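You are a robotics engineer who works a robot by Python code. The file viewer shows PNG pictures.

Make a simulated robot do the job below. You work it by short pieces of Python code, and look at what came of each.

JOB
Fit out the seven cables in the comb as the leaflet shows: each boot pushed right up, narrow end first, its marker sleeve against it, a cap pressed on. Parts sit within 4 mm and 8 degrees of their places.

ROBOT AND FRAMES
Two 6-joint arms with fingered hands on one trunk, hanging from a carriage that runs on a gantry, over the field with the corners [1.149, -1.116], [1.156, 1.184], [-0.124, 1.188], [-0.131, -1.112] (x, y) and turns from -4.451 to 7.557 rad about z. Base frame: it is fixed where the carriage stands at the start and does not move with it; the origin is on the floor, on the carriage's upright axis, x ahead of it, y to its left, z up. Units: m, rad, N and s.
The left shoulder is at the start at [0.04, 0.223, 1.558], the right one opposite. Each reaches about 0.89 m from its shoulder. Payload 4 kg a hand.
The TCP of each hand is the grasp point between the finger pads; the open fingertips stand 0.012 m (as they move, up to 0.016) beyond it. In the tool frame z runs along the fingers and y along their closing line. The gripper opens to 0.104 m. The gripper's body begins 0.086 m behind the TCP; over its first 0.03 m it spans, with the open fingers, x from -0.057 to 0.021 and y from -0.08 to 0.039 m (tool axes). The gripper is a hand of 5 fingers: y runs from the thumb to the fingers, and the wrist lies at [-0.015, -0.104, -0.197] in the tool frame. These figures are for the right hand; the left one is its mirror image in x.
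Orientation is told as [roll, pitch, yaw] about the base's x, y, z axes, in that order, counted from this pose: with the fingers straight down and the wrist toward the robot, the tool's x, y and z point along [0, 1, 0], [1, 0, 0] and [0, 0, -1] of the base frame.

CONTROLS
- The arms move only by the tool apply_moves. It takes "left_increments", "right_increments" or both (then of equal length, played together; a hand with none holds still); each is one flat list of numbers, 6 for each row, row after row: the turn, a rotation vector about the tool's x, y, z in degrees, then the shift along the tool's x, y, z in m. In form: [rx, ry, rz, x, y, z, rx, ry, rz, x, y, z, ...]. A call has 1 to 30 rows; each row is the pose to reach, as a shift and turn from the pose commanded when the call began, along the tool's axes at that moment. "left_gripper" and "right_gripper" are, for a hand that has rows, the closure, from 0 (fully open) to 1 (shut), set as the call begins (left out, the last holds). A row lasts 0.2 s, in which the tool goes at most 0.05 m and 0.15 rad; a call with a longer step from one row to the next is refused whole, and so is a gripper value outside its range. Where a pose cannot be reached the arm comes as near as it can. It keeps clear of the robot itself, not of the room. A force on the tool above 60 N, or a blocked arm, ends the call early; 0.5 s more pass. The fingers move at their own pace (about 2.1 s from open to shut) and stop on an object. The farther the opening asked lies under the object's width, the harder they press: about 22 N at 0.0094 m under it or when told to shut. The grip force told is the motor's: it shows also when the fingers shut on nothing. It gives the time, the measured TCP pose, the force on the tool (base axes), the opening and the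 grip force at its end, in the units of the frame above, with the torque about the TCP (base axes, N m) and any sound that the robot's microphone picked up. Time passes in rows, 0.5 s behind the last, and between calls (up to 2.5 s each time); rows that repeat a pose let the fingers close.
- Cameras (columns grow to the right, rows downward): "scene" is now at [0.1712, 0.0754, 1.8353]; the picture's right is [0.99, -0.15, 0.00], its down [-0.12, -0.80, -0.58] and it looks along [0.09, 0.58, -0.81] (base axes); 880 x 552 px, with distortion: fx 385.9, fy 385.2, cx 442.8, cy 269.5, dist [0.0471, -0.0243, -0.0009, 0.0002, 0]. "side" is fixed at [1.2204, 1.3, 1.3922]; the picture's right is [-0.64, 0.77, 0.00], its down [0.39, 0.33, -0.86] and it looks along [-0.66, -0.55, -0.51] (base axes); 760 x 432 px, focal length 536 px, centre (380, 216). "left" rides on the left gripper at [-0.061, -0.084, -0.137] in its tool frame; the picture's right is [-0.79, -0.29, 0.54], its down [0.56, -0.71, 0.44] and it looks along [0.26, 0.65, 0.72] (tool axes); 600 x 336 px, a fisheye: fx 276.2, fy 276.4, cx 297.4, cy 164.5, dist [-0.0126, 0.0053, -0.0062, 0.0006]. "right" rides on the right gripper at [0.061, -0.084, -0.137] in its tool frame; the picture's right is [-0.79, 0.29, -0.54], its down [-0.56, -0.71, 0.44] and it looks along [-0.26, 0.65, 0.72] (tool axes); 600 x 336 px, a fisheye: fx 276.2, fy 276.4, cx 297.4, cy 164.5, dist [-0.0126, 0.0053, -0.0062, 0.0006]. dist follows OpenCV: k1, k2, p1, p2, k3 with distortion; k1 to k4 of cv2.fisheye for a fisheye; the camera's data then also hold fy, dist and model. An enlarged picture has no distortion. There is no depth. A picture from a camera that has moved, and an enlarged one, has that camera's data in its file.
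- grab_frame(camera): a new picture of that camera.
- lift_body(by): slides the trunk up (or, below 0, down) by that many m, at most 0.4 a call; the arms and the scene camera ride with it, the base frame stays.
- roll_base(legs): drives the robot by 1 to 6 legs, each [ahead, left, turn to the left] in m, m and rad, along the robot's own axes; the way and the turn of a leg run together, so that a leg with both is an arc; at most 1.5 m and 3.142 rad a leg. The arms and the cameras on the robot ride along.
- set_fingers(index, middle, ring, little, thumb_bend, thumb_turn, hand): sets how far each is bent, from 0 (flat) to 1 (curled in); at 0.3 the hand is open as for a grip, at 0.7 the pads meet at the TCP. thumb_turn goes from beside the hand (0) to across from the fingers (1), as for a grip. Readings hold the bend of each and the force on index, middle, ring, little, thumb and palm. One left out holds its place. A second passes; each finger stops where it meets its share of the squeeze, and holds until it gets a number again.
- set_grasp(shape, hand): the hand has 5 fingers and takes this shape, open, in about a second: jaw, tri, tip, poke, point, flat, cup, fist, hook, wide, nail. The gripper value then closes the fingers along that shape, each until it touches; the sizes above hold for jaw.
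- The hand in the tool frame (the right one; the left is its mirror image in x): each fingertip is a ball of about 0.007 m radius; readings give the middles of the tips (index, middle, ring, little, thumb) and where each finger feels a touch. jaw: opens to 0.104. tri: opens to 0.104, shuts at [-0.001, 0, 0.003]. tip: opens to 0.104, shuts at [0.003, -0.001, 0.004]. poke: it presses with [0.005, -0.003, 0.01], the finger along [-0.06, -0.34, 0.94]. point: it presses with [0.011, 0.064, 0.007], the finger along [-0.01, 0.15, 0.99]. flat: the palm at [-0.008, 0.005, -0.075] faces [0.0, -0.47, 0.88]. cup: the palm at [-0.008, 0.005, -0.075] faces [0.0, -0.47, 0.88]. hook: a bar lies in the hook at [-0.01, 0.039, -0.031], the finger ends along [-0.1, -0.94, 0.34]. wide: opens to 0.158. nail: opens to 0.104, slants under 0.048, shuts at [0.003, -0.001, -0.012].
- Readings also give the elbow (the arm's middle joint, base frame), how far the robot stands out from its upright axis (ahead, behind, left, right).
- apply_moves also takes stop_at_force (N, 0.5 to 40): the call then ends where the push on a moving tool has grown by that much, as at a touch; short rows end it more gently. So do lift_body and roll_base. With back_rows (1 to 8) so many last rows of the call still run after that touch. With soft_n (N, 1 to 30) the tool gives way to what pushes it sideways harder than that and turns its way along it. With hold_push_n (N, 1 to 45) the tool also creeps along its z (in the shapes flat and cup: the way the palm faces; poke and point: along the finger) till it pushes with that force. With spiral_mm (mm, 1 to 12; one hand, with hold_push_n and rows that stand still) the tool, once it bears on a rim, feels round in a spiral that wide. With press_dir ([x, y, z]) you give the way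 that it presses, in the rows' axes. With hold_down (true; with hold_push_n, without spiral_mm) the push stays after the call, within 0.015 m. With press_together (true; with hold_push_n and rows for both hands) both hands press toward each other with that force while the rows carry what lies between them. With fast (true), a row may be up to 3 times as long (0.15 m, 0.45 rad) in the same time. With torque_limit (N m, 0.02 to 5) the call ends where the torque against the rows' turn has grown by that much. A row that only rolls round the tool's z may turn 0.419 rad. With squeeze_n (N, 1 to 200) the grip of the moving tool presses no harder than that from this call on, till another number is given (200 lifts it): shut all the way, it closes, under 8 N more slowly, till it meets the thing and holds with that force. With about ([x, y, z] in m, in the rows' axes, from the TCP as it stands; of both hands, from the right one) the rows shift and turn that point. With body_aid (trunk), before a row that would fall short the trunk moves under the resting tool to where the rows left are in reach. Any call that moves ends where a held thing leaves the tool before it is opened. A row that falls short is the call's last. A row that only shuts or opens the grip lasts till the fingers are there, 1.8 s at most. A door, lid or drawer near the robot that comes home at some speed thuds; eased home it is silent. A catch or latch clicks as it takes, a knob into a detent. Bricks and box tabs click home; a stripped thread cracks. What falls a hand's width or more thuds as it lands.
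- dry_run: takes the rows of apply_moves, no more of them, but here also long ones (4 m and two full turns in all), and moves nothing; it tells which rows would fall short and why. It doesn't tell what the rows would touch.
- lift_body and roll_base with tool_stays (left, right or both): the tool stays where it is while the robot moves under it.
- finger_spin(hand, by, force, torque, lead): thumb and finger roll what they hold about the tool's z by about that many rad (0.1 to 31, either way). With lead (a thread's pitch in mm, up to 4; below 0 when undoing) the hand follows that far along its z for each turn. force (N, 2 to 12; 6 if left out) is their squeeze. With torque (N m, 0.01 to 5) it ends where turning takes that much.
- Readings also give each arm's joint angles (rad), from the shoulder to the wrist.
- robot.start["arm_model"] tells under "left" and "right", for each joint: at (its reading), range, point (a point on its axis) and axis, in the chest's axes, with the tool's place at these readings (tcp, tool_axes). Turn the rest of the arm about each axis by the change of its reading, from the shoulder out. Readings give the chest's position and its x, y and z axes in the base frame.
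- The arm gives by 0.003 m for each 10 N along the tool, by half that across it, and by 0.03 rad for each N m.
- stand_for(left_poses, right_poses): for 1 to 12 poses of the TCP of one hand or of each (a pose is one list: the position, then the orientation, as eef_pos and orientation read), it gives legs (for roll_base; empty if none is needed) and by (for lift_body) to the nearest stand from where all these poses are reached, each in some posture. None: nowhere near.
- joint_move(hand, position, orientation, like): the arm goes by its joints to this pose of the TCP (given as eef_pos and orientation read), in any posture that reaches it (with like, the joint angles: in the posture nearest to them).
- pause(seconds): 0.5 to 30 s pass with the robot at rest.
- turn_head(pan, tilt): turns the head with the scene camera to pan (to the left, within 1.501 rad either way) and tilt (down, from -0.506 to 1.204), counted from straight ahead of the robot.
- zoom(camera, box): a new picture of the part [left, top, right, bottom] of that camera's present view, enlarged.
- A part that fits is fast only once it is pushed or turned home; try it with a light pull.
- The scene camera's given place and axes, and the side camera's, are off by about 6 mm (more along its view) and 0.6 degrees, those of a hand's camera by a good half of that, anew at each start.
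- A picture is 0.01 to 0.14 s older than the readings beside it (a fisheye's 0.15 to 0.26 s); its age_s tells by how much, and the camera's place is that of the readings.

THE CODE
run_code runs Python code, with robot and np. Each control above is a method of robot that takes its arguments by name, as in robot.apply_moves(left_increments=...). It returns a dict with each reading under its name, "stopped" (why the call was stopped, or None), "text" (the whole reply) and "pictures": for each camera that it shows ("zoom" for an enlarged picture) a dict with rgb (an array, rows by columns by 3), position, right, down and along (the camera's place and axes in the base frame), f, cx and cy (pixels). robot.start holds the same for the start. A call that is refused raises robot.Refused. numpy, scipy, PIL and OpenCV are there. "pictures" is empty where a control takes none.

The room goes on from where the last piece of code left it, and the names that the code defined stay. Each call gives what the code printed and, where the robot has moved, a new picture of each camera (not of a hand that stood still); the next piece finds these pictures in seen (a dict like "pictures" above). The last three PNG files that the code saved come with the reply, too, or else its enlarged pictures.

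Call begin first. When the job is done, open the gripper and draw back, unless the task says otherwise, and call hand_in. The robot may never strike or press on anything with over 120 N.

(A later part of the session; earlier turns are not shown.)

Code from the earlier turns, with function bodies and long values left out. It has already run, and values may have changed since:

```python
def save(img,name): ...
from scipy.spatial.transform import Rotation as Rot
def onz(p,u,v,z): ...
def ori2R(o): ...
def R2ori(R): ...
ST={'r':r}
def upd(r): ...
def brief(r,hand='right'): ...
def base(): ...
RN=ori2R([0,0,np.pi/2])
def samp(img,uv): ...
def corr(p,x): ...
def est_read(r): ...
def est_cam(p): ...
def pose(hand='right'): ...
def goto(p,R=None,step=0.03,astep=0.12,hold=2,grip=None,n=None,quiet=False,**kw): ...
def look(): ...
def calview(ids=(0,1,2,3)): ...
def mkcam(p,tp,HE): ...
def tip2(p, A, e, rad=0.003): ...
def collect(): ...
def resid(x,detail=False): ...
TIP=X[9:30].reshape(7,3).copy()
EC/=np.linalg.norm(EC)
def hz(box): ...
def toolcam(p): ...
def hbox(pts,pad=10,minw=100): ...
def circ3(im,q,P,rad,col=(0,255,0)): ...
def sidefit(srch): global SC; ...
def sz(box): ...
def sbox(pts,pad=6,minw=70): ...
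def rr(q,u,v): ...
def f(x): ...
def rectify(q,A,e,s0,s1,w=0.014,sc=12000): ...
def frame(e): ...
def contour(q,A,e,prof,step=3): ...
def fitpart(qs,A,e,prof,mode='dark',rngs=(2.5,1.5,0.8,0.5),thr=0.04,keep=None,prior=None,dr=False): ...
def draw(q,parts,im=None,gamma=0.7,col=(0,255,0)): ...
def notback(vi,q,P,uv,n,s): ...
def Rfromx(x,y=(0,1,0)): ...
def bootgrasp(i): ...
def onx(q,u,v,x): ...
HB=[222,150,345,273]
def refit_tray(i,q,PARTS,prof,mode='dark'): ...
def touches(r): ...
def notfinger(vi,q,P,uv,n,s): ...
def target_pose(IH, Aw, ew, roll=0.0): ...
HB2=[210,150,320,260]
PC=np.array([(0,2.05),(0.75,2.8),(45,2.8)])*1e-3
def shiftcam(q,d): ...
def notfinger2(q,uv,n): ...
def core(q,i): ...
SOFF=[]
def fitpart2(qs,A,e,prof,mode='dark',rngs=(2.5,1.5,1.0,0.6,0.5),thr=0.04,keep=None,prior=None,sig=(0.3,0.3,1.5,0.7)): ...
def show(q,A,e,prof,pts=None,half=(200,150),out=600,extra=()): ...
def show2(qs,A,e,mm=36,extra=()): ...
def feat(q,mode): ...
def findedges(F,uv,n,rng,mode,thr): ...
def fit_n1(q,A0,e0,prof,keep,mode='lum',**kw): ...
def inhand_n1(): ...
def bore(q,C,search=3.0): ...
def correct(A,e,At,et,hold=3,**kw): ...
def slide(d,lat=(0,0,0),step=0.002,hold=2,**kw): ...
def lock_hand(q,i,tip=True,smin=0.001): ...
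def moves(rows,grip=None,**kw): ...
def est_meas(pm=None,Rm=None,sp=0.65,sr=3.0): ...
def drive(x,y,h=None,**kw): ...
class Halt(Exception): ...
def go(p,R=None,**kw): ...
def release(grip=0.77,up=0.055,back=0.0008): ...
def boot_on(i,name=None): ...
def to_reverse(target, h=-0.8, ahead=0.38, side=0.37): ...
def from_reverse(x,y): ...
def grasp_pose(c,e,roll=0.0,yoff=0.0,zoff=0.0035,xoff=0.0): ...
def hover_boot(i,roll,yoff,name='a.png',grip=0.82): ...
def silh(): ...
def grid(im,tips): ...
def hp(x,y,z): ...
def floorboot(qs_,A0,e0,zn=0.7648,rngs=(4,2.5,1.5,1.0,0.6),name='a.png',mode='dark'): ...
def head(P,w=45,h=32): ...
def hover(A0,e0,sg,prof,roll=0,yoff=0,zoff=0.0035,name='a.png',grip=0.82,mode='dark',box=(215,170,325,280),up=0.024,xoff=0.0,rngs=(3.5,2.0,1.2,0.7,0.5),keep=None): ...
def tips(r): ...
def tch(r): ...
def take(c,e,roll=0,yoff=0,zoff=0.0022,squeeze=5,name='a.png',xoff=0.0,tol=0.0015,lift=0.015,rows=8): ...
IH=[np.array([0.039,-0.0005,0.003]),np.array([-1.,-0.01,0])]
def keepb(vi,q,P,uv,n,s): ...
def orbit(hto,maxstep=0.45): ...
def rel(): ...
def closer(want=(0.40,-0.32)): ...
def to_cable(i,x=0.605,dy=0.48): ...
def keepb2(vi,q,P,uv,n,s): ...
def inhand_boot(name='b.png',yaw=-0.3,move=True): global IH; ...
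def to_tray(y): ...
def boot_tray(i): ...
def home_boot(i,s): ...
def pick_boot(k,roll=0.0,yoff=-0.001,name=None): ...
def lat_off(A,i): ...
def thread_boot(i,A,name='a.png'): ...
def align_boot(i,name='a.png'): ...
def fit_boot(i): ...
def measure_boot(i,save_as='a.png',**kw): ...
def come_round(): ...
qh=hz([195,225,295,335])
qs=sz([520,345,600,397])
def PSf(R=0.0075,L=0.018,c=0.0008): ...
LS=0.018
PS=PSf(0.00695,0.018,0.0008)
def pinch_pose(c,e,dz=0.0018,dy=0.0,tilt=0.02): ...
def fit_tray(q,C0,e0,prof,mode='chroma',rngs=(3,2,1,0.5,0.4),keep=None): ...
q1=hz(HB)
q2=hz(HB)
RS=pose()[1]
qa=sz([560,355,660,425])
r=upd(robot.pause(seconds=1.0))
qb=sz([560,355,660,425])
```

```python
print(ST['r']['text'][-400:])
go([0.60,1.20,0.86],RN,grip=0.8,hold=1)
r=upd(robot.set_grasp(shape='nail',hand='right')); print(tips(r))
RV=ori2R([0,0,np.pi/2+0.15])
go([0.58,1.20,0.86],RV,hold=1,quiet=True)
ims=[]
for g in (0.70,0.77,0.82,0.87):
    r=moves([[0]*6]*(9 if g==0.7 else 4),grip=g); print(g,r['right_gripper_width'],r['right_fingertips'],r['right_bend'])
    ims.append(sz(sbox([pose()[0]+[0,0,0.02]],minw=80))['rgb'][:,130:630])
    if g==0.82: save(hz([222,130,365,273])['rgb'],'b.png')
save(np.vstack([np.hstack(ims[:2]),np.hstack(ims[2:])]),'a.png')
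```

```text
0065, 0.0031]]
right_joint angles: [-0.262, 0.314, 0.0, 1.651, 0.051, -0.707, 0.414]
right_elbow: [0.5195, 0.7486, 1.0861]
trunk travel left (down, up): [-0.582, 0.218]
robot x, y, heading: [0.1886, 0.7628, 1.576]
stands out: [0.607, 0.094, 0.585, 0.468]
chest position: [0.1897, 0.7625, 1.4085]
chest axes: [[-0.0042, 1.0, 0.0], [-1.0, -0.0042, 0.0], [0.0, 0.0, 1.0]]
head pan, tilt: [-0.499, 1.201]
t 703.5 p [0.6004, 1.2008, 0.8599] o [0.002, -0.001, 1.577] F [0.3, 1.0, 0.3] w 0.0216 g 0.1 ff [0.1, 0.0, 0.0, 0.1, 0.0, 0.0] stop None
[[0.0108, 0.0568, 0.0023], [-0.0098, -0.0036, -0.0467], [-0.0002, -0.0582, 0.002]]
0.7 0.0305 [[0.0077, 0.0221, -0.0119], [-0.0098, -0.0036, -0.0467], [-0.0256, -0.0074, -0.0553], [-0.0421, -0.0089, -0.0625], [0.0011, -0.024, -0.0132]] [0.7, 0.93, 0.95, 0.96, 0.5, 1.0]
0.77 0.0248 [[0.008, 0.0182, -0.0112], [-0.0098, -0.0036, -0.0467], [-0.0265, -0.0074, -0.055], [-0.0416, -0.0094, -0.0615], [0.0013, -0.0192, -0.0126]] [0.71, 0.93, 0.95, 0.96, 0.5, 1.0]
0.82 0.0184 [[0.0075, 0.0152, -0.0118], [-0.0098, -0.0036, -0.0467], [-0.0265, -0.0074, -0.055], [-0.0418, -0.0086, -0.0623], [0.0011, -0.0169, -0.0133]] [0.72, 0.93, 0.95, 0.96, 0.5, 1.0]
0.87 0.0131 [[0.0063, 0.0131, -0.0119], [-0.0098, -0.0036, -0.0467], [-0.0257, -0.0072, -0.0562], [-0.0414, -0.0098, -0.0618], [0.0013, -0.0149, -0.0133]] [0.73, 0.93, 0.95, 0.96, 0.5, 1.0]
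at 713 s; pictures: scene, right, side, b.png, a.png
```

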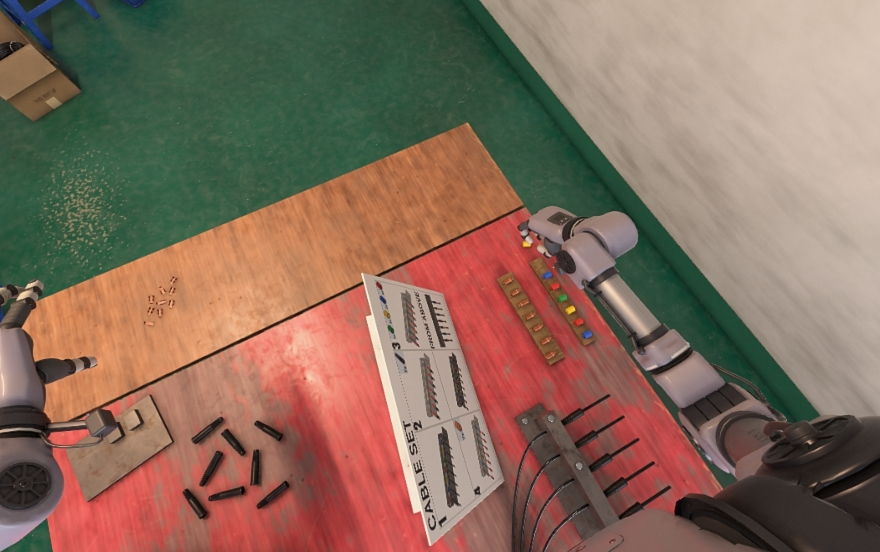

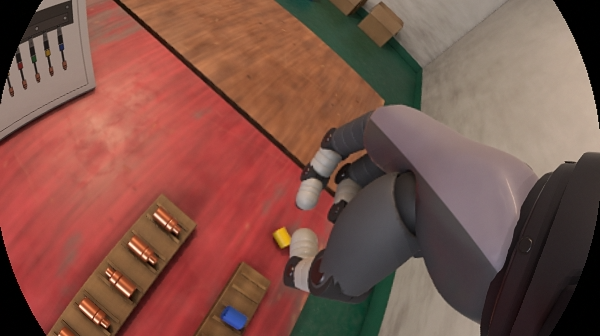

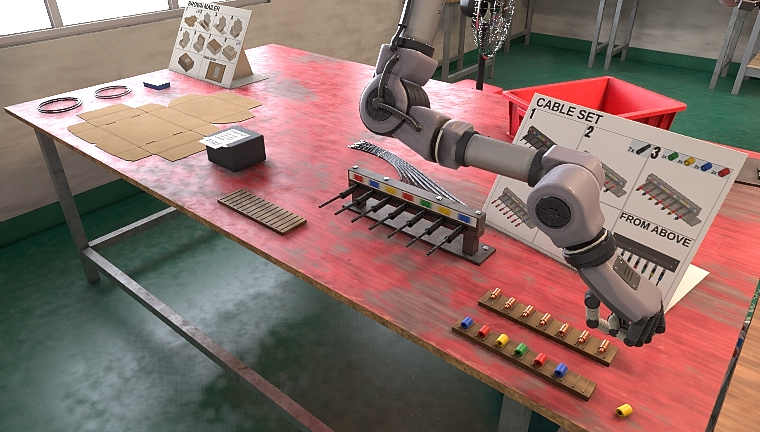

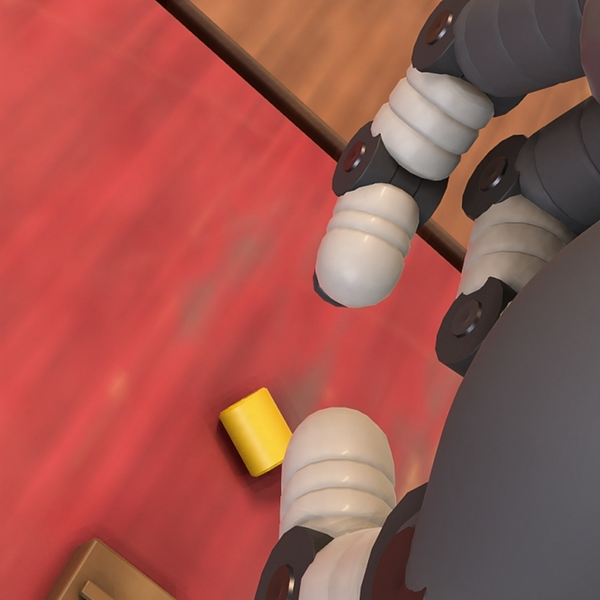

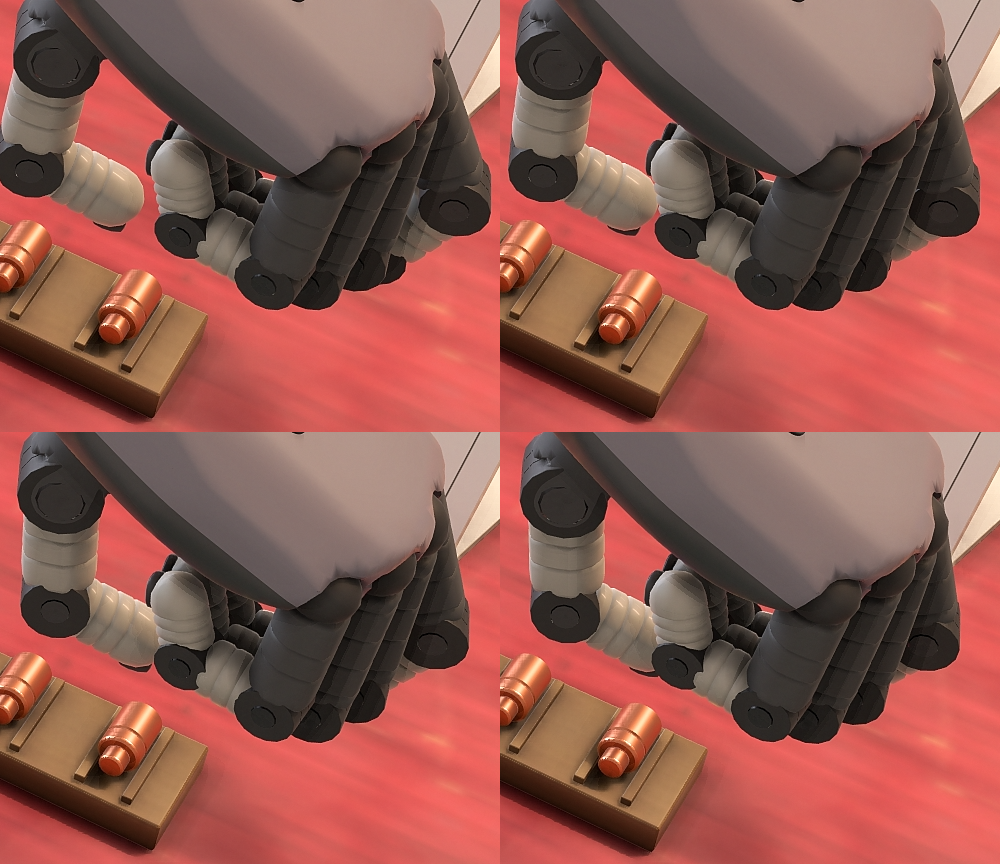

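```python
r=upd(robot.set_grasp(shape='tip',hand='right'))
r=moves([[0]*6]*9,grip=0.80); print(tips(r))
q=hz([232,190,332,290])
C0=onz(q,*(np.argwhere((q['rgb'][...,1]>150)&(q['rgb'][...,2]<80)&(q['rgb'][...,0]>190)).mean(0)[::-1]),0.7665); print(C0)
best=None
for a in (-0.3,-0.5,-0.7):
    e0=np.array([np.cos(a),np.sin(a),0]); C,e,info=fit_tray(q,C0,e0,PS); print(C,e,info['n'],info['med'])
    if best is None or info['med'][0]<best[2]: best=(C,e,info['med'][0])
C,e,_=best; save(draw(q,[(C-e*LS/2,e,PS)]),'a.png')
```

```text
[[0.0067, 0.0167, 0.004], [-0.0098, -0.0036, -0.0467], [0.0001, -0.0183, 0.0025]]
[0.6052 1.242  0.7665]
[0.6061 1.2392 0.7665] [ 0.9075 -0.4201 -0.0004] [220] [0.024]
[0.6061 1.2392 0.7665] [ 0.9065 -0.4222 -0.0002] [223] [0.021]
[0.6061 1.2392 0.7665] [ 0.9056 -0.4242  0.0001] [222] [0.023]
at 718 s; pictures: scene, right, side, a.png
```

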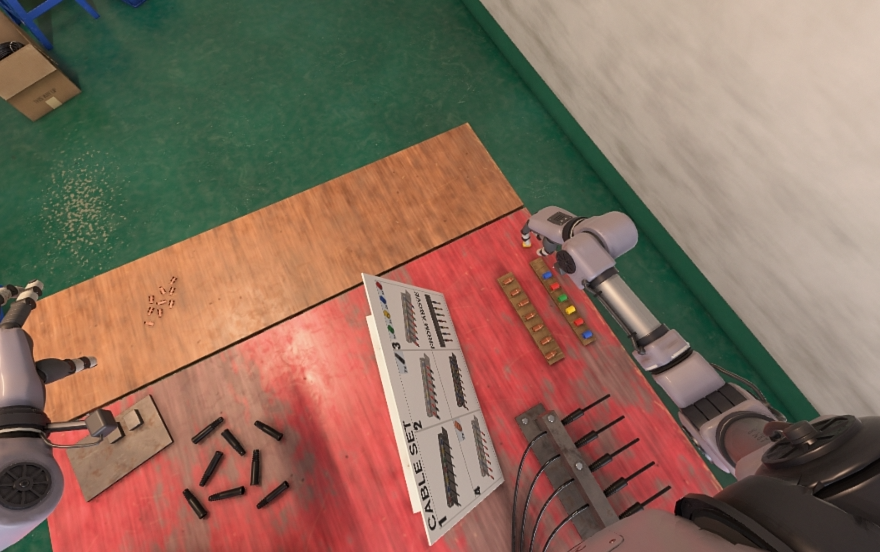

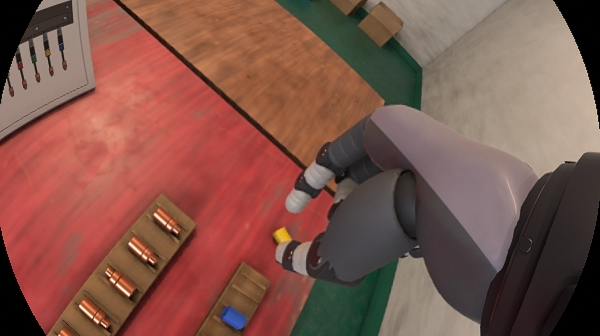

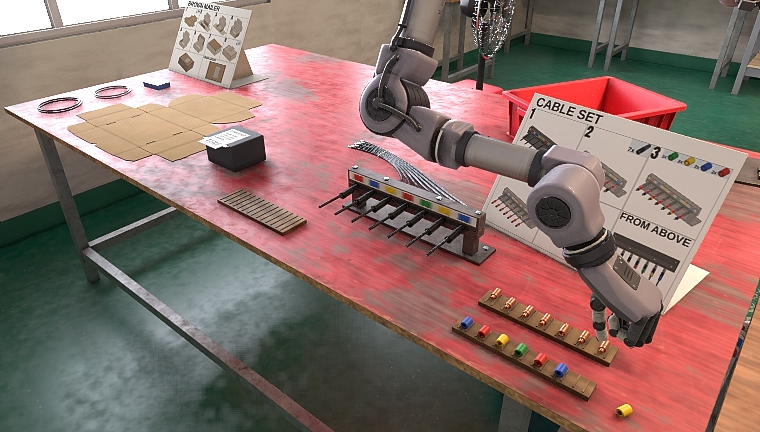

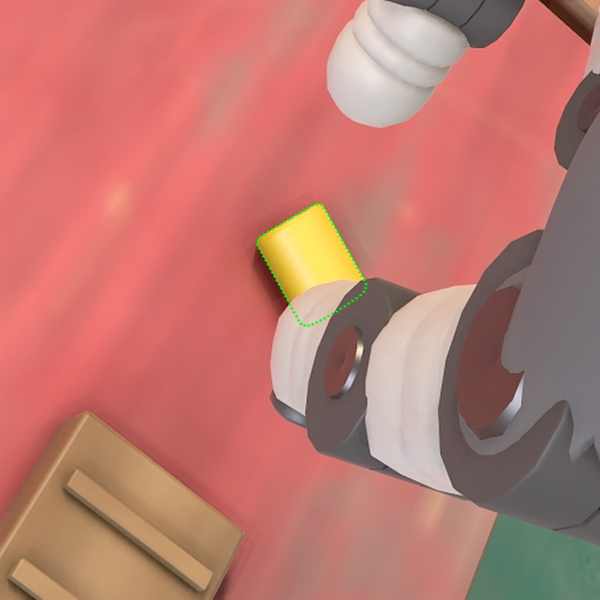

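```python
PU=np.array([0.25,0.968,0.0]); PU/=np.linalg.norm(PU); PFR=Rfromx(np.cross(PU,[0,0,1.]),PU); PM=np.array([0.0033,-0.001,0.0035])
P,R=pinch_pose(C,e,dz=0.002,tilt=0.0); print(P,R2ori(R))
go(P+[0,0,0.06],R,grip=0.80,hold=3); print(ST['r']['right_elbow']); look(); r=go(P+[0,0,0.026],R,hold=3)
q=hz(HB); C,e,info=fit_tray(q,C,e,PS); print(C,e,info['n'],info['med'])
save(draw(q,[(C-e*LS/2,e,PS)]),'a.png')
P,R=pinch_pose(C,e,dz=0.002,tilt=0.0)
go(P+[0,0,0.010],R,hold=1,quiet=True)
r=goto(P-[0,0,0.001],R,step=0.0015,hold=3,stop_at_force=4.5); print(tch(r),tips(r),P)
save(hz(HB)['rgb'],'b.png')
```

```text
[0.6093 1.2378 0.772 ] [0.0002 0.     0.8822]
t 719.9 p [0.6098, 1.2391, 0.8319] o [0.005, -0.004, 0.886] F [0.23, 0.35, -0.11] w 0.0186 g 0.0 ff [0.0, 0.1, 0.1, 0.0, 0.1, 0.0] stop None
[0.4834, 0.8411, 1.0751]
t 721.0 p [0.6101, 1.2369, 0.7989] o [-0.006, 0.004, 0.884] F [0.04, 0.02, -0.39] w 0.0186 g 0.1 ff [0.0, 0.0, 0.1, 0.0, 0.0, 0.0] stop None
[0.6066 1.2399 0.7665] [ 0.9052 -0.4249 -0.0002] [114] [0.011]
t 724.0 p [0.6104, 1.2383, 0.7721] o [0.002, 0.003, 0.876] F [-0.97, -0.51, 5.02] w 0.0217 g 0.0 ff [0.4, 0.1, 0.0, 0.1, 0.1, 0.0] stop stopped in row 10 (right hand): the force on the tool changed by as much as was asked; the commanded pose now lies on the row's line, as far along as the tool got
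[[0.0113, 0.0184, 0.0119], None, None] [[0.0067, 0.0167, 0.004], [-0.0098, -0.0036, -0.0467], [0.0001, -0.0181, 0.0026]] [0.6097 1.2385 0.772 ]
at 724 s; pictures: scene, right, side, a.png, b.png
```

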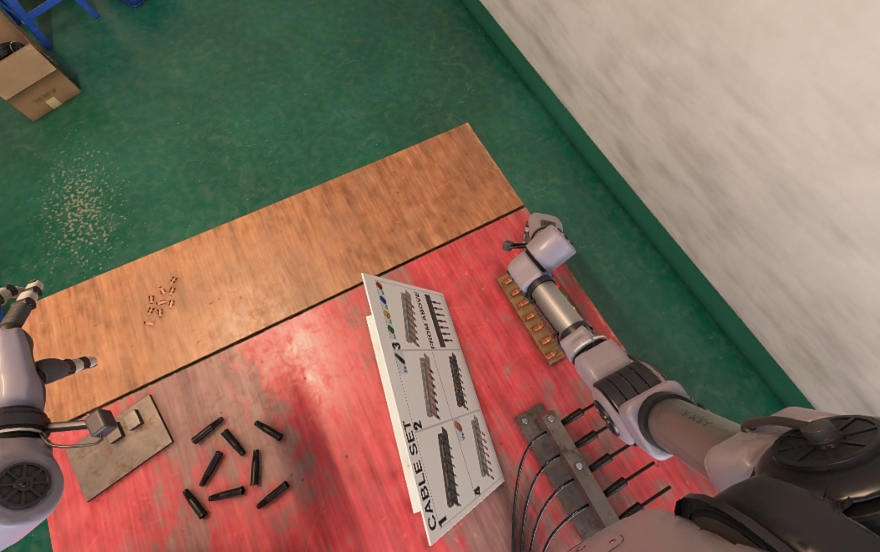

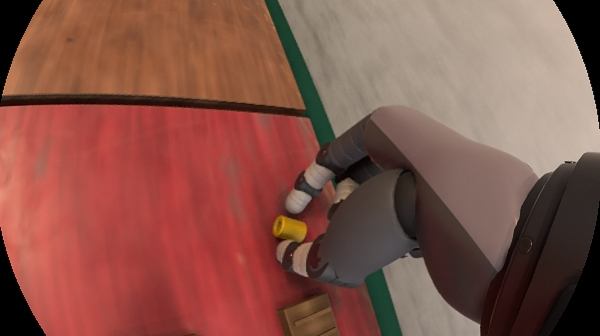

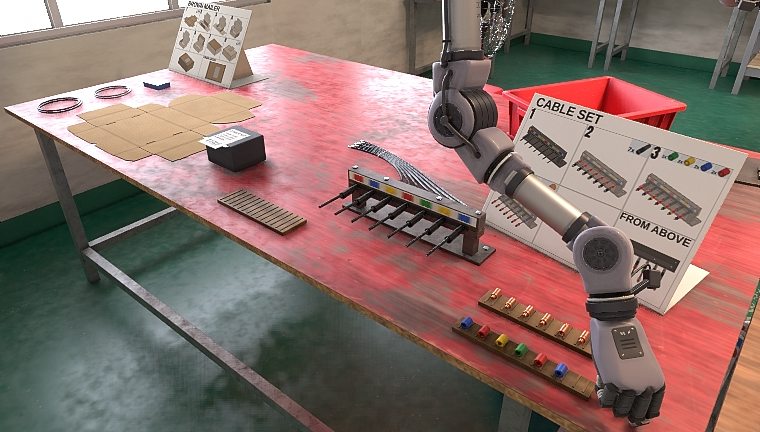

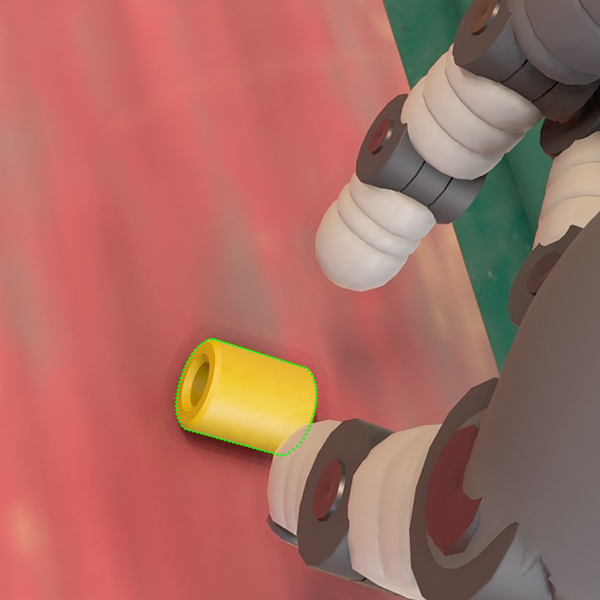

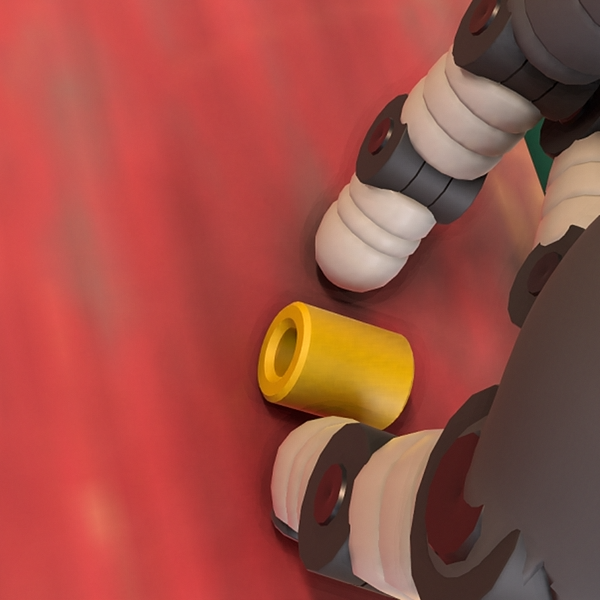

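```python
def ih1(A0=None,e0=None,prof=None,zc=0.0052,box=HB2,mode='chroma'):
    # pose of the held part in the tool frame from the hand camera alone, depth set by tool z = zc
    prof=PS if prof is None else prof; L=prof[-1,0]
    q=hz(list(box)); P_,R_=pose()
    if A0 is None: e0=-PFR[:,0]; A0=PM+[0,0,zc-PM[2]]-e0*L/2
    Aw,ew=P_+R_@A0,R_@e0; v=(Aw-q['position'])/np.linalg.norm(Aw-q['position'])
    A,e,info=fitpart2([q],Aw,ew,prof,mode=mode,rngs=(3,2,1,0.5,0.4),keep=keeps,sig=(0.15,0.01,0.1,0.2),prior=lambda A,e:np.r_[(A-Aw)/0.005,(R_[:,2]@(A+e*L/2-P_)-zc)/0.0001,(e-ew)/0.15])
    return R_.T@(A-P_),R_.T@e,info,q,(A,e)
def isfinger(c):
    c=np.asarray(c,float); return (c.max(1)-c.min(1))<0.28*c.max(1)+6
def keeps(vi,q,P,uv,n,s):
    ins=samp(q['rgb'],uv-n*4); return ~isfinger(ins)
r=moves([[0]*6]*10,grip=1.0,squeeze_n=3,hold_push_n=2); brief(r); print(tips(r),tch(r))
ims=[]
def watch(tag):
    A,e,info,q,(Aw,ew)=ih1(); print(tag,'centre',np.round((A+e*LS/2)*1e3,2),'axis',np.round(e,3),info['n'],info['med'],info['nu'],tch(ST['r']),ST['r']['right_finger forces'])
    return show(q,Aw,ew,PS,fitpart2.pts[0],half=(130,110),out=390)
ims.append(watch('closed'))
r=go(pose()[0]+[0,0,0.004],step=0.002,hold=2); ims.append(watch('lifted'))
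for k in range(4):
    r=upd(robot.pause(seconds=2.0)); ims.append(watch('wait'))
    if r['stopped']: print(r['stopped']); break
while len(ims)<6: ims.append(ims[-1]*0)
save(np.vstack([np.hstack(ims[:3]),np.hstack(ims[3:6])]),'a.png')
```

```text
t 726.8 p [0.6108, 1.2385, 0.7717] o [0.002, 0.005, 0.876] F [-0.33, -0.35, 2.05] w 0.0104 g 3.1 ff [2.6, 0.0, 0.1, 0.1, 4.9, 0.0] stop None
[[0.0062, 0.0105, 0.004], [-0.0101, -0.0034, -0.0516], [-0.0004, -0.0147, 0.003]] [[0.0054, 0.005, 0.0044], None, [0.0026, -0.0125, 0.0081]]
closed centre [ 3.09 -2.08  5.2 ] axis [-0.961  0.275 -0.021] [125] [0.017] [[-0.0, 0.0, 0.0, 0.14]] [[0.0054, 0.005, 0.0044], None, [0.0026, -0.0125, 0.0081]] [2.6, 0.0, 0.1, 0.1, 4.9, 0.0]
t 727.7 p [0.6097, 1.2379, 0.7746] o [0.002, 0.005, 0.876] F [-0.04, 0.21, -0.25] w 0.0123 g 3.6 ff [2.7, 0.0, 0.0, 0.0, 2.5, 0.0] stop None
lifted centre [ 3.12 -1.29  5.2 ] axis [-0.961  0.275 -0.007] [125] [0.022] [[0.01, 0.0, 0.0, 0.16]] [[0.0048, 0.006, 0.0039], None, [0.0017, -0.0075, 0.0042]] [2.7, 0.0, 0.0, 0.0, 2.5, 0.0]
wait centre [ 3.11 -1.18  5.19] axis [-0.962  0.273 -0.012] [125] [0.025] [[0.01, 0.0, 0.0, 0.17]] [[0.0051, 0.0061, 0.0039], None, [0.0012, -0.0078, 0.0043]] [2.8, 0.0, 0.0, 0.0, 2.5, 0.0]
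wait centre [ 3.02 -2.13  5.2 ] axis [-0.953  0.302 -0.02 ] [126] [0.021] [[-0.02, 0.0, 0.0, 0.09]] [[0.0053, 0.0049, 0.0052], None, [0.0008, -0.0075, 0.0053]] [2.6, 0.1, 0.0, 0.1, 2.5, 0.1]
wait centre [ 3.44 -2.11  5.2 ] axis [-0.962  0.272 -0.01 ] [126] [0.024] [[-0.02, 0.0, -0.0, 0.05]] [[0.0052, 0.0052, 0.0053], None, [0.0024, -0.0079, 0.0049]] [2.9, 0.1, 0.0, 0.1, 3.1, 0.0]
wait centre [ 3.44 -2.11  5.2 ] axis [-0.962  0.273 -0.011] [126] [0.024] [[-0.03, 0.0, -0.0, 0.05]] [[0.0042, 0.0048, 0.0051], None, [0.0017, -0.0077, 0.0047]] [2.9, 0.1, 0.0, 0.0, 2.9, 0.0]
at 736 s; pictures: scene, right, side, a.png
```

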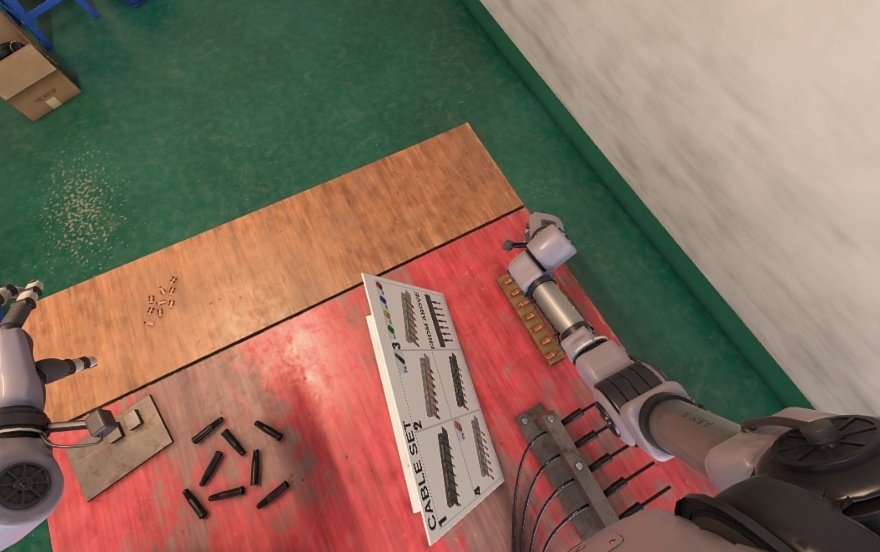

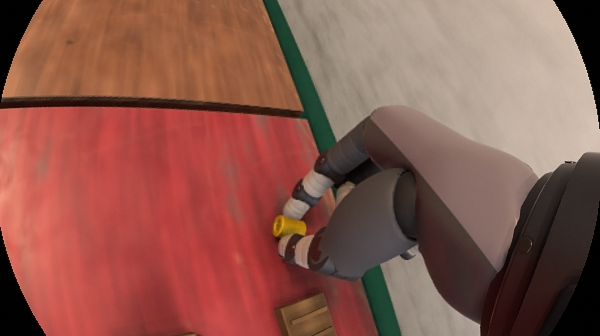

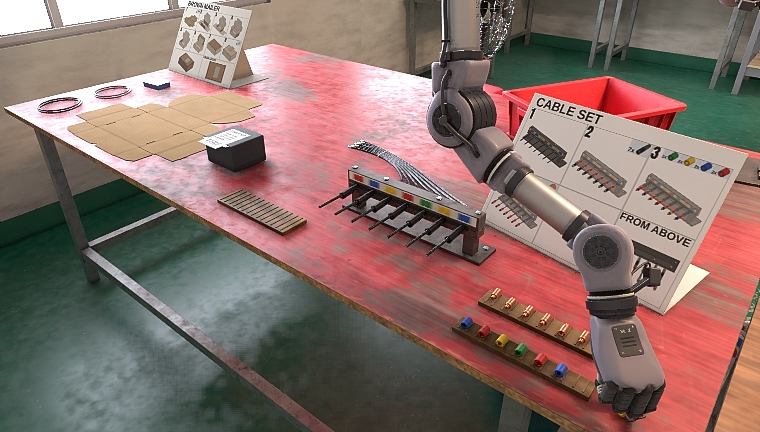

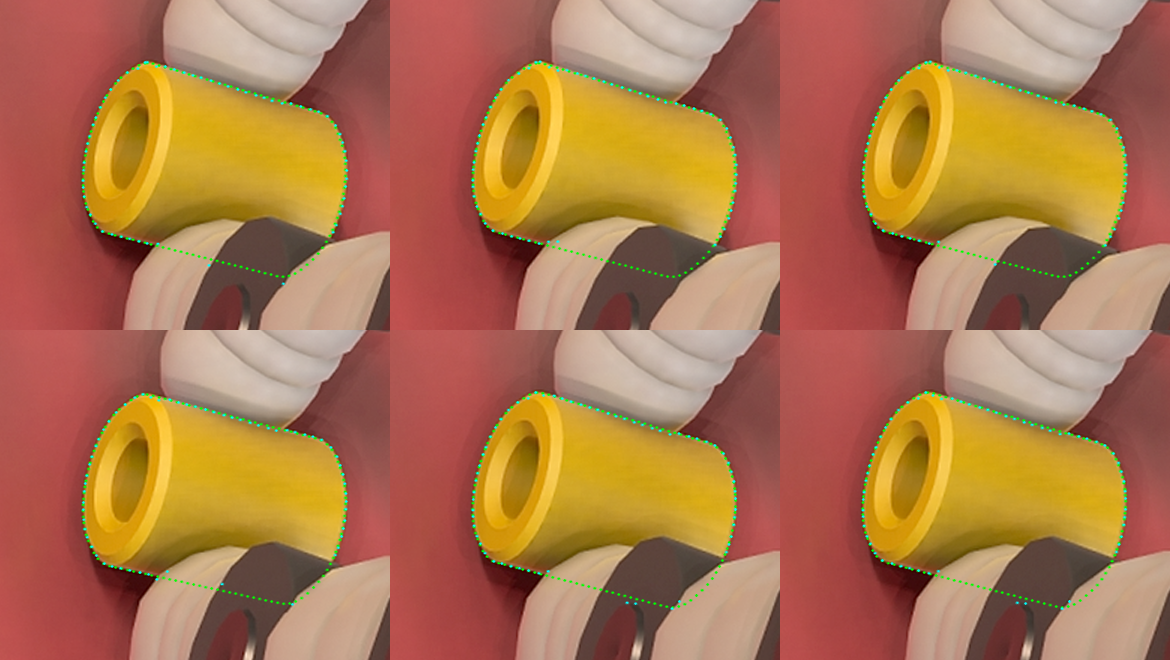

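```python
ims=[]
for k in range(6):
    r=upd(robot.pause(seconds=2.5)); ims.append(watch('wait')); print('    ',tips(r),r['right_gripper_width'],r['right_grip_force'])
    if r['stopped']: print(r['stopped']); break
while len(ims)<6: ims.append(ims[-1]*0)
save(np.vstack([np.hstack(ims[:3]),np.hstack(ims[3:6])]),'a.png')
```

```text
wait centre [ 3.44 -2.11  5.2 ] axis [-0.962  0.273 -0.012] [128] [0.026] [[-0.02, 0.0, -0.0, 0.04]] [[0.0052, 0.0054, 0.0053], None, [0.0011, -0.0079, 0.0047]] [3.0, 0.0, 0.1, 0.0, 3.0, 0.1]
     [[0.0066, 0.0104, 0.0038], [-0.01, -0.0044, -0.0533], [0.0, -0.014, 0.0031]] 0.0076 3.1
wait centre [ 3.44 -2.11  5.2 ] axis [-0.962  0.272 -0.012] [127] [0.024] [[-0.02, 0.0, -0.0, 0.05]] [[0.0054, 0.0047, 0.0051], None, [0.0022, -0.0083, 0.0044]] [3.0, 0.1, 0.0, 0.0, 3.0, 0.1]
     [[0.0066, 0.0104, 0.0038], [-0.01, -0.0044, -0.0533], [0.0, -0.014, 0.0031]] 0.0076 3.3
wait centre [ 3.44 -2.11  5.2 ] axis [-0.962  0.273 -0.011] [126] [0.025] [[-0.03, 0.0, -0.0, 0.05]] [[0.0051, 0.0051, 0.005], None, [0.0022, -0.008, 0.0053]] [3.0, 0.0, 0.0, 0.0, 3.0, 0.0]
     [[0.0066, 0.0104, 0.0038], [-0.01, -0.0044, -0.0533], [0.0, -0.014, 0.0031]] 0.0076 2.7
wait centre [ 3.44 -2.11  5.2 ] axis [-0.962  0.273 -0.011] [128] [0.023] [[-0.02, 0.0, -0.0, 0.05]] [[0.0044, 0.0049, 0.0049], None, [0.0017, -0.0085, 0.0052]] [3.0, 0.0, 0.0, 0.0, 3.1, 0.1]
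     [[0.0066, 0.0104, 0.0038], [-0.01, -0.0044, -0.0533], [0.0, -0.014, 0.0031]] 0.0076 3.3
wait centre [ 3.08 -1.45  5.2 ] axis [-0.948  0.316 -0.019] [126] [0.019] [[-0.03, 0.0, 0.0, 0.04]] [[0.0052, 0.0058, 0.0053], None, [0.0008, -0.0073, 0.0052]] [2.6, 0.1, 0.1, 0.0, 2.6, 0.1]
     [[0.006, 0.0109, 0.005], [-0.01, -0.0044, -0.0533], [-0.0013, -0.0127, 0.0029]] 0.0073 2.9
wait centre [ 3.15 -1.56  5.2 ] axis [-0.959  0.283 -0.01 ] [122] [0.025] [[-0.01, 0.0, 0.0, 0.14]] [[0.0059, 0.0054, 0.0038], None, [0.0018, -0.0078, 0.0042]] [3.0, 0.1, 0.0, 0.0, 2.9, 0.1]
     [[0.007, 0.01, 0.0048], [-0.01, -0.0044, -0.0533], [0.0004, -0.0144, 0.0028]] 0.0111 3.0
at 751 s; pictures: scene, right, side, a.png
```

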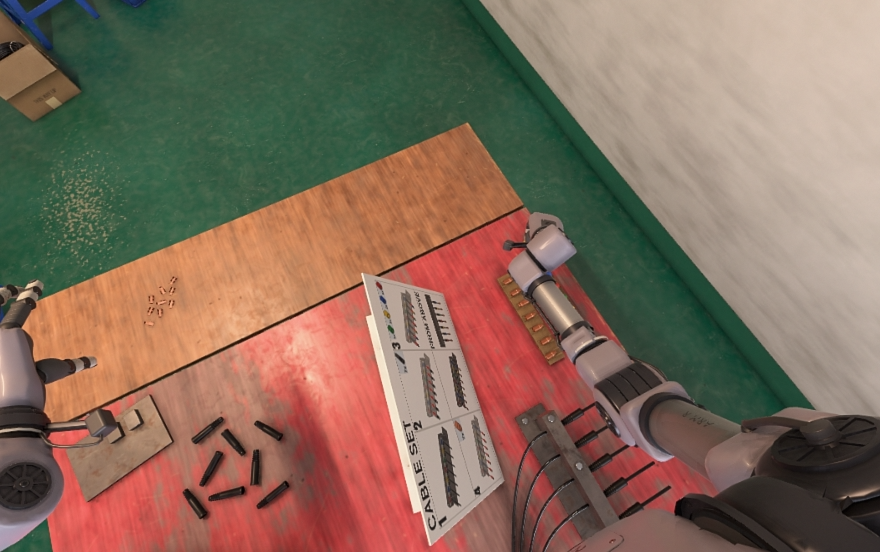

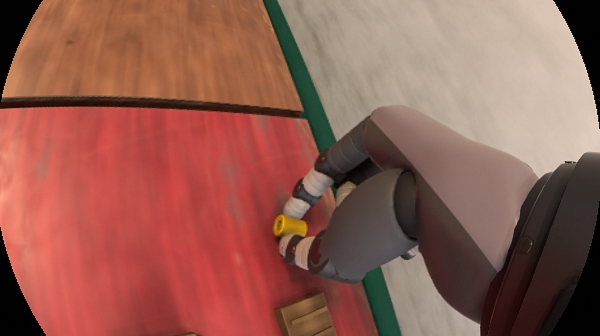

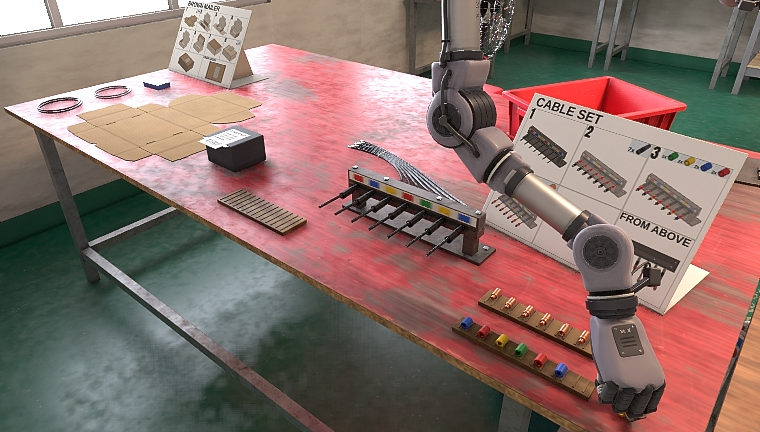

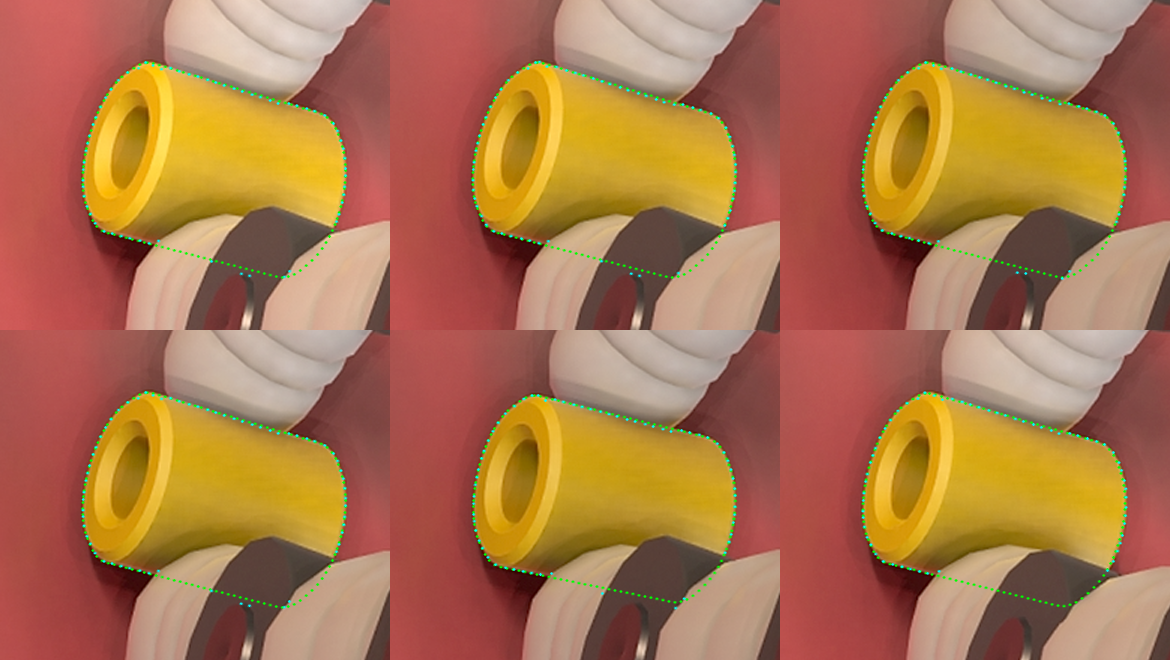

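```python
RS=pinch_pose([0,0,0],EC,tilt=0)[1]
def held(tag=''):
    r=ST['r']; t=tch(r); print(tag,'held',t,r['right_finger forces'])
    if r['right_finger forces'][0]<1 or r['right_finger forces'][4]<1: raise Halt('lost')
def drv(y,x=0.19,h=np.pi/2):
    r=drive(x,y,h); 
    if ST['r']['stopped']: raise Halt('drive stopped')
def carry(i,ahead=0.42):
    p=pose()[0]; go([0.562,p[1],0.797],RS,step=0.01,astep=0.06,hold=0,quiet=True); held('a')
    p=pose()[0]; yb=base()[1]; off=p[1]-yb
    drv(0.935-off); held('b')
    go([0.592,0.93,0.79],RS,step=0.01,hold=0,quiet=True)
    off=pose()[0][1]-base()[1]
    yb=TIP[i][1]-ahead
    if abs(yb-base()[1])>0.03: drv(yb); held('c')
    go([0.592,TIP[i][1],0.79],RS,step=0.012,hold=0,quiet=True)
    go([0.585,TIP[i][1],0.836],RS,step=0.012,hold=3,quiet=True); held('d'); look()
p=pose()[0]; go(p+[-0.03,0,0.006],step=0.008,hold=0,quiet=True)
carry(5)
qh=hz(HB2); qs=sz(sbox([TIP[5]-EC*0.04,TIP[5]+EC*0.06],minw=70))
save(qh['rgb'],'a.png'); save(qs['rgb'],'b.png')
```

```text
a held [[0.0052, 0.0049, 0.0043], None, [0.0017, -0.0083, 0.004]] [3.0, 0.0, 0.0, 0.0, 2.9, 0.0]
base [0.1898, 0.46, 1.579] stop None
b held [[0.0053, 0.0046, 0.0041], None, [0.0015, -0.0081, 0.0032]] [3.0, 0.1, 0.0, 0.1, 2.9, 0.0]
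base [0.1915, 0.3846, 1.582] stop None
c held [[0.0051, 0.0045, 0.0039], None, [0.0015, -0.0078, 0.0039]] [3.0, 0.0, 0.0, 0.1, 3.1, 0.0]
d held [[0.0046, 0.0047, 0.0042], None, [0.0024, -0.0076, 0.0035]] [3.0, 0.0, 0.1, 0.1, 3.0, 0.1]
at 762 s; pictures: scene, right, left, side, a.png, b.png
```

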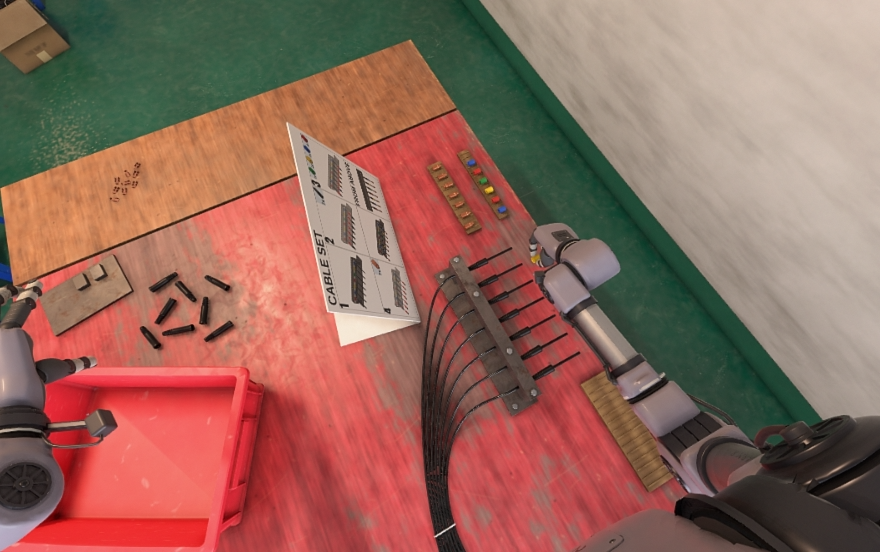

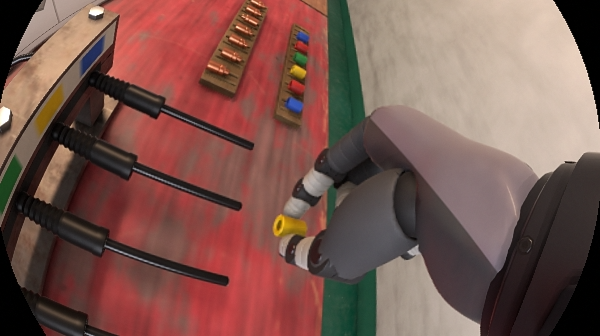

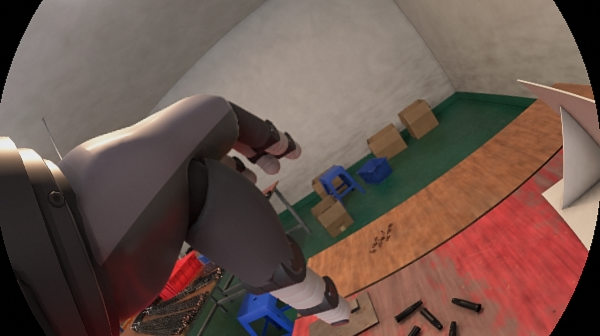

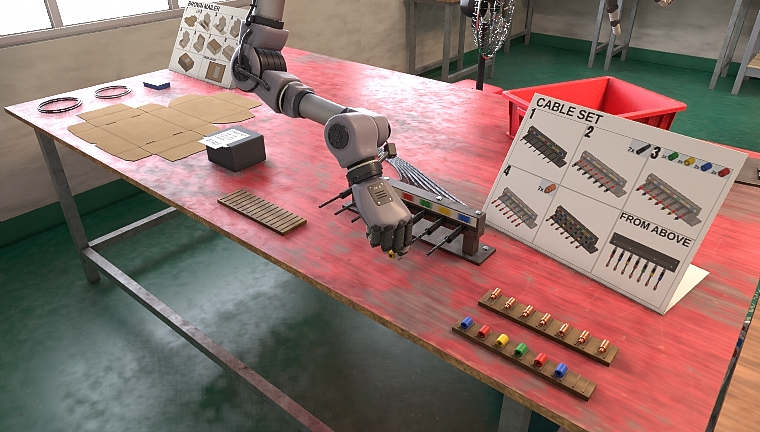

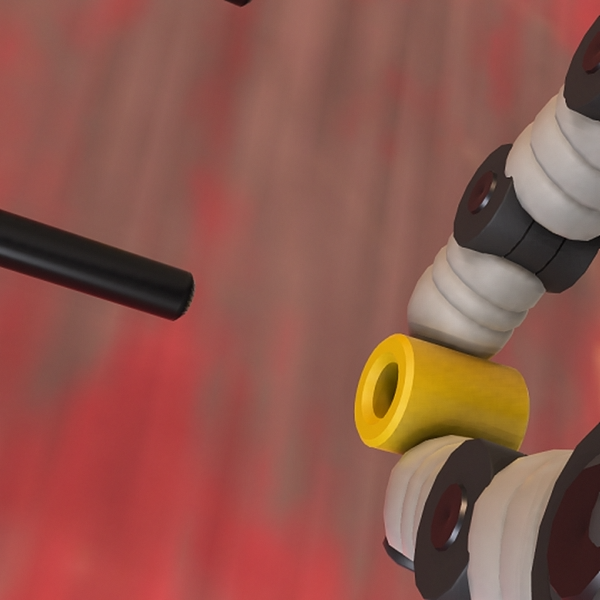

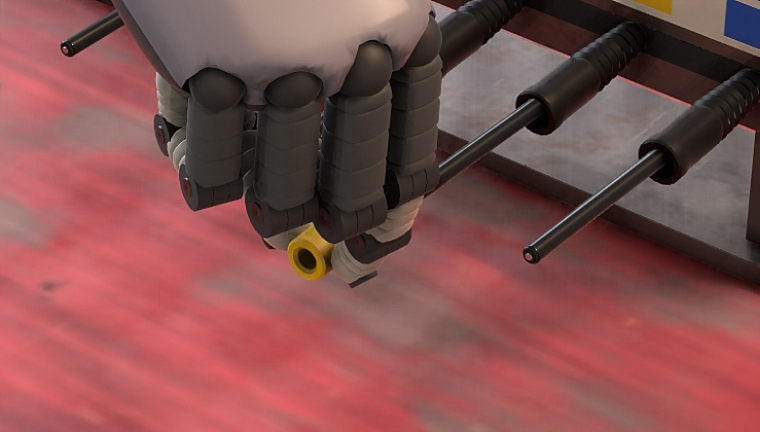

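```python
def measure_part(i,prof,name='a.png',tip=True,smin=0.001,mode='chroma',srear=0.005,verbose=True,keepf=None):
    global IH
    L=prof[-1,0]; qh=hz(HB2); qs=shiftcam(sz(sbox([TIP[i]-EC*0.03,TIP[i]+EC*0.045],minw=70)),SOFF[i])
    qh2,d,info,ec=lock_hand(qh,i,tip=tip,smin=smin); P_,R_=pose(); A0,e0=P_+R_@IH[0]-d*1e-3,R_@IH[1]
    v=(A0+e0*L/2-qh2['position']); v/=np.linalg.norm(v); kp0=keepf or keeps
    A1,e1,inf1=fitpart2([qh2],A0,e0,prof,mode=mode,rngs=(2,1,0.5),keep=kp0,sig=(0.1,0.01,0.1,0.1),prior=lambda A,e:np.r_[(A-A0)/0.004,(A-A0)@v/0.0001,(e-e0)/0.15])
    def kp(vi,q,P,uv,n,s):
        k=kp0(vi,q,P,uv,n,s)
        return k if vi==0 else k&(s>L-srear)
    best=None
    for t in (-0.0025,0,0.0025):
        A,e,inf=fitpart2([qh2,qs],A1+v*t,e1,prof,mode=mode,keep=kp,rngs=(2.0,1.2,0.7,0.5),sig=(0.12,0.01,0.7,0.05),prior=lambda A,e:np.r_[(A-A1)/0.005,(e-e1)/0.1])
        sc=inf['n'][1]/(1+(inf['med'][1]/0.1)**2)
        if best is None or sc>best[0]: best=(sc,A,e,inf,fitpart2.pts)
    _,A,e,inf,pts=best
    measure_part.inhand=R_.T@(A+d*1e-3-P_); measure_part.e=R_.T@e; measure_part.inf=inf
    if verbose: print('offset',np.round((A-TIP[i])*1e3,2),'dir',np.round(e-EC,3),'n',inf['n'],inf['med'],'nu',inf['nu'][1],'lock',np.round(d,1),info['n'],'depth shift %.1f'%((A-A1)@v*1e3),'in hand',np.round(measure_part.inhand*1e3,1))
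    if name: save(np.hstack([show(qh2,A,e,prof,pts=pts[0],half=(230,161),extra=[(TIP[i],-EC,PC)]),show(qs,A,e,prof,pts=pts[1],half=(70,49),extra=[(TIP[i],-EC,PC)])]),name)
    return A,e
def tpose(Aw,ew,R0):
    a=R0@IH[1]; w=np.cross(a,ew); R=Rot.from_rotvec(w/max(np.linalg.norm(w),1e-12)*np.arctan2(np.linalg.norm(w),a@ew)).as_matrix()@R0
    return Aw-R@IH[0],R
A,e,info,q,_=ih1(); IH=[A,e]; print(IH)
P,R=tpose(TIP[5]+EC*0.007,EC,RS); go(P,R,step=0.008,astep=0.06,hold=4); look()
A,e=measure_part(5,PS)
```

```text
[array([ 0.0117, -0.0039,  0.0053]), array([-0.9627,  0.2707, -0.005 ])]
t 763.2 p [0.5652, 0.8068, 0.8358] o [0.002, -0.001, 1.292] F [0.0, 0.18, 0.1] w 0.0111 g 3.3 ff [3.0, 0.1, 0.0, 0.0, 3.0, 0.0] stop None
offset [ 6.91 -1.61  0.11] dir [-0.    -0.008  0.028] n [122, 71] [0.046, 0.047] nu [-0.17, -0.0, -0.75, -0.0] lock [-0.7  1.2  0.2] [230] depth shift -0.6 in hand [12.1 -4.3  4.8]
at 763 s; pictures: scene, right, side, a.png
```

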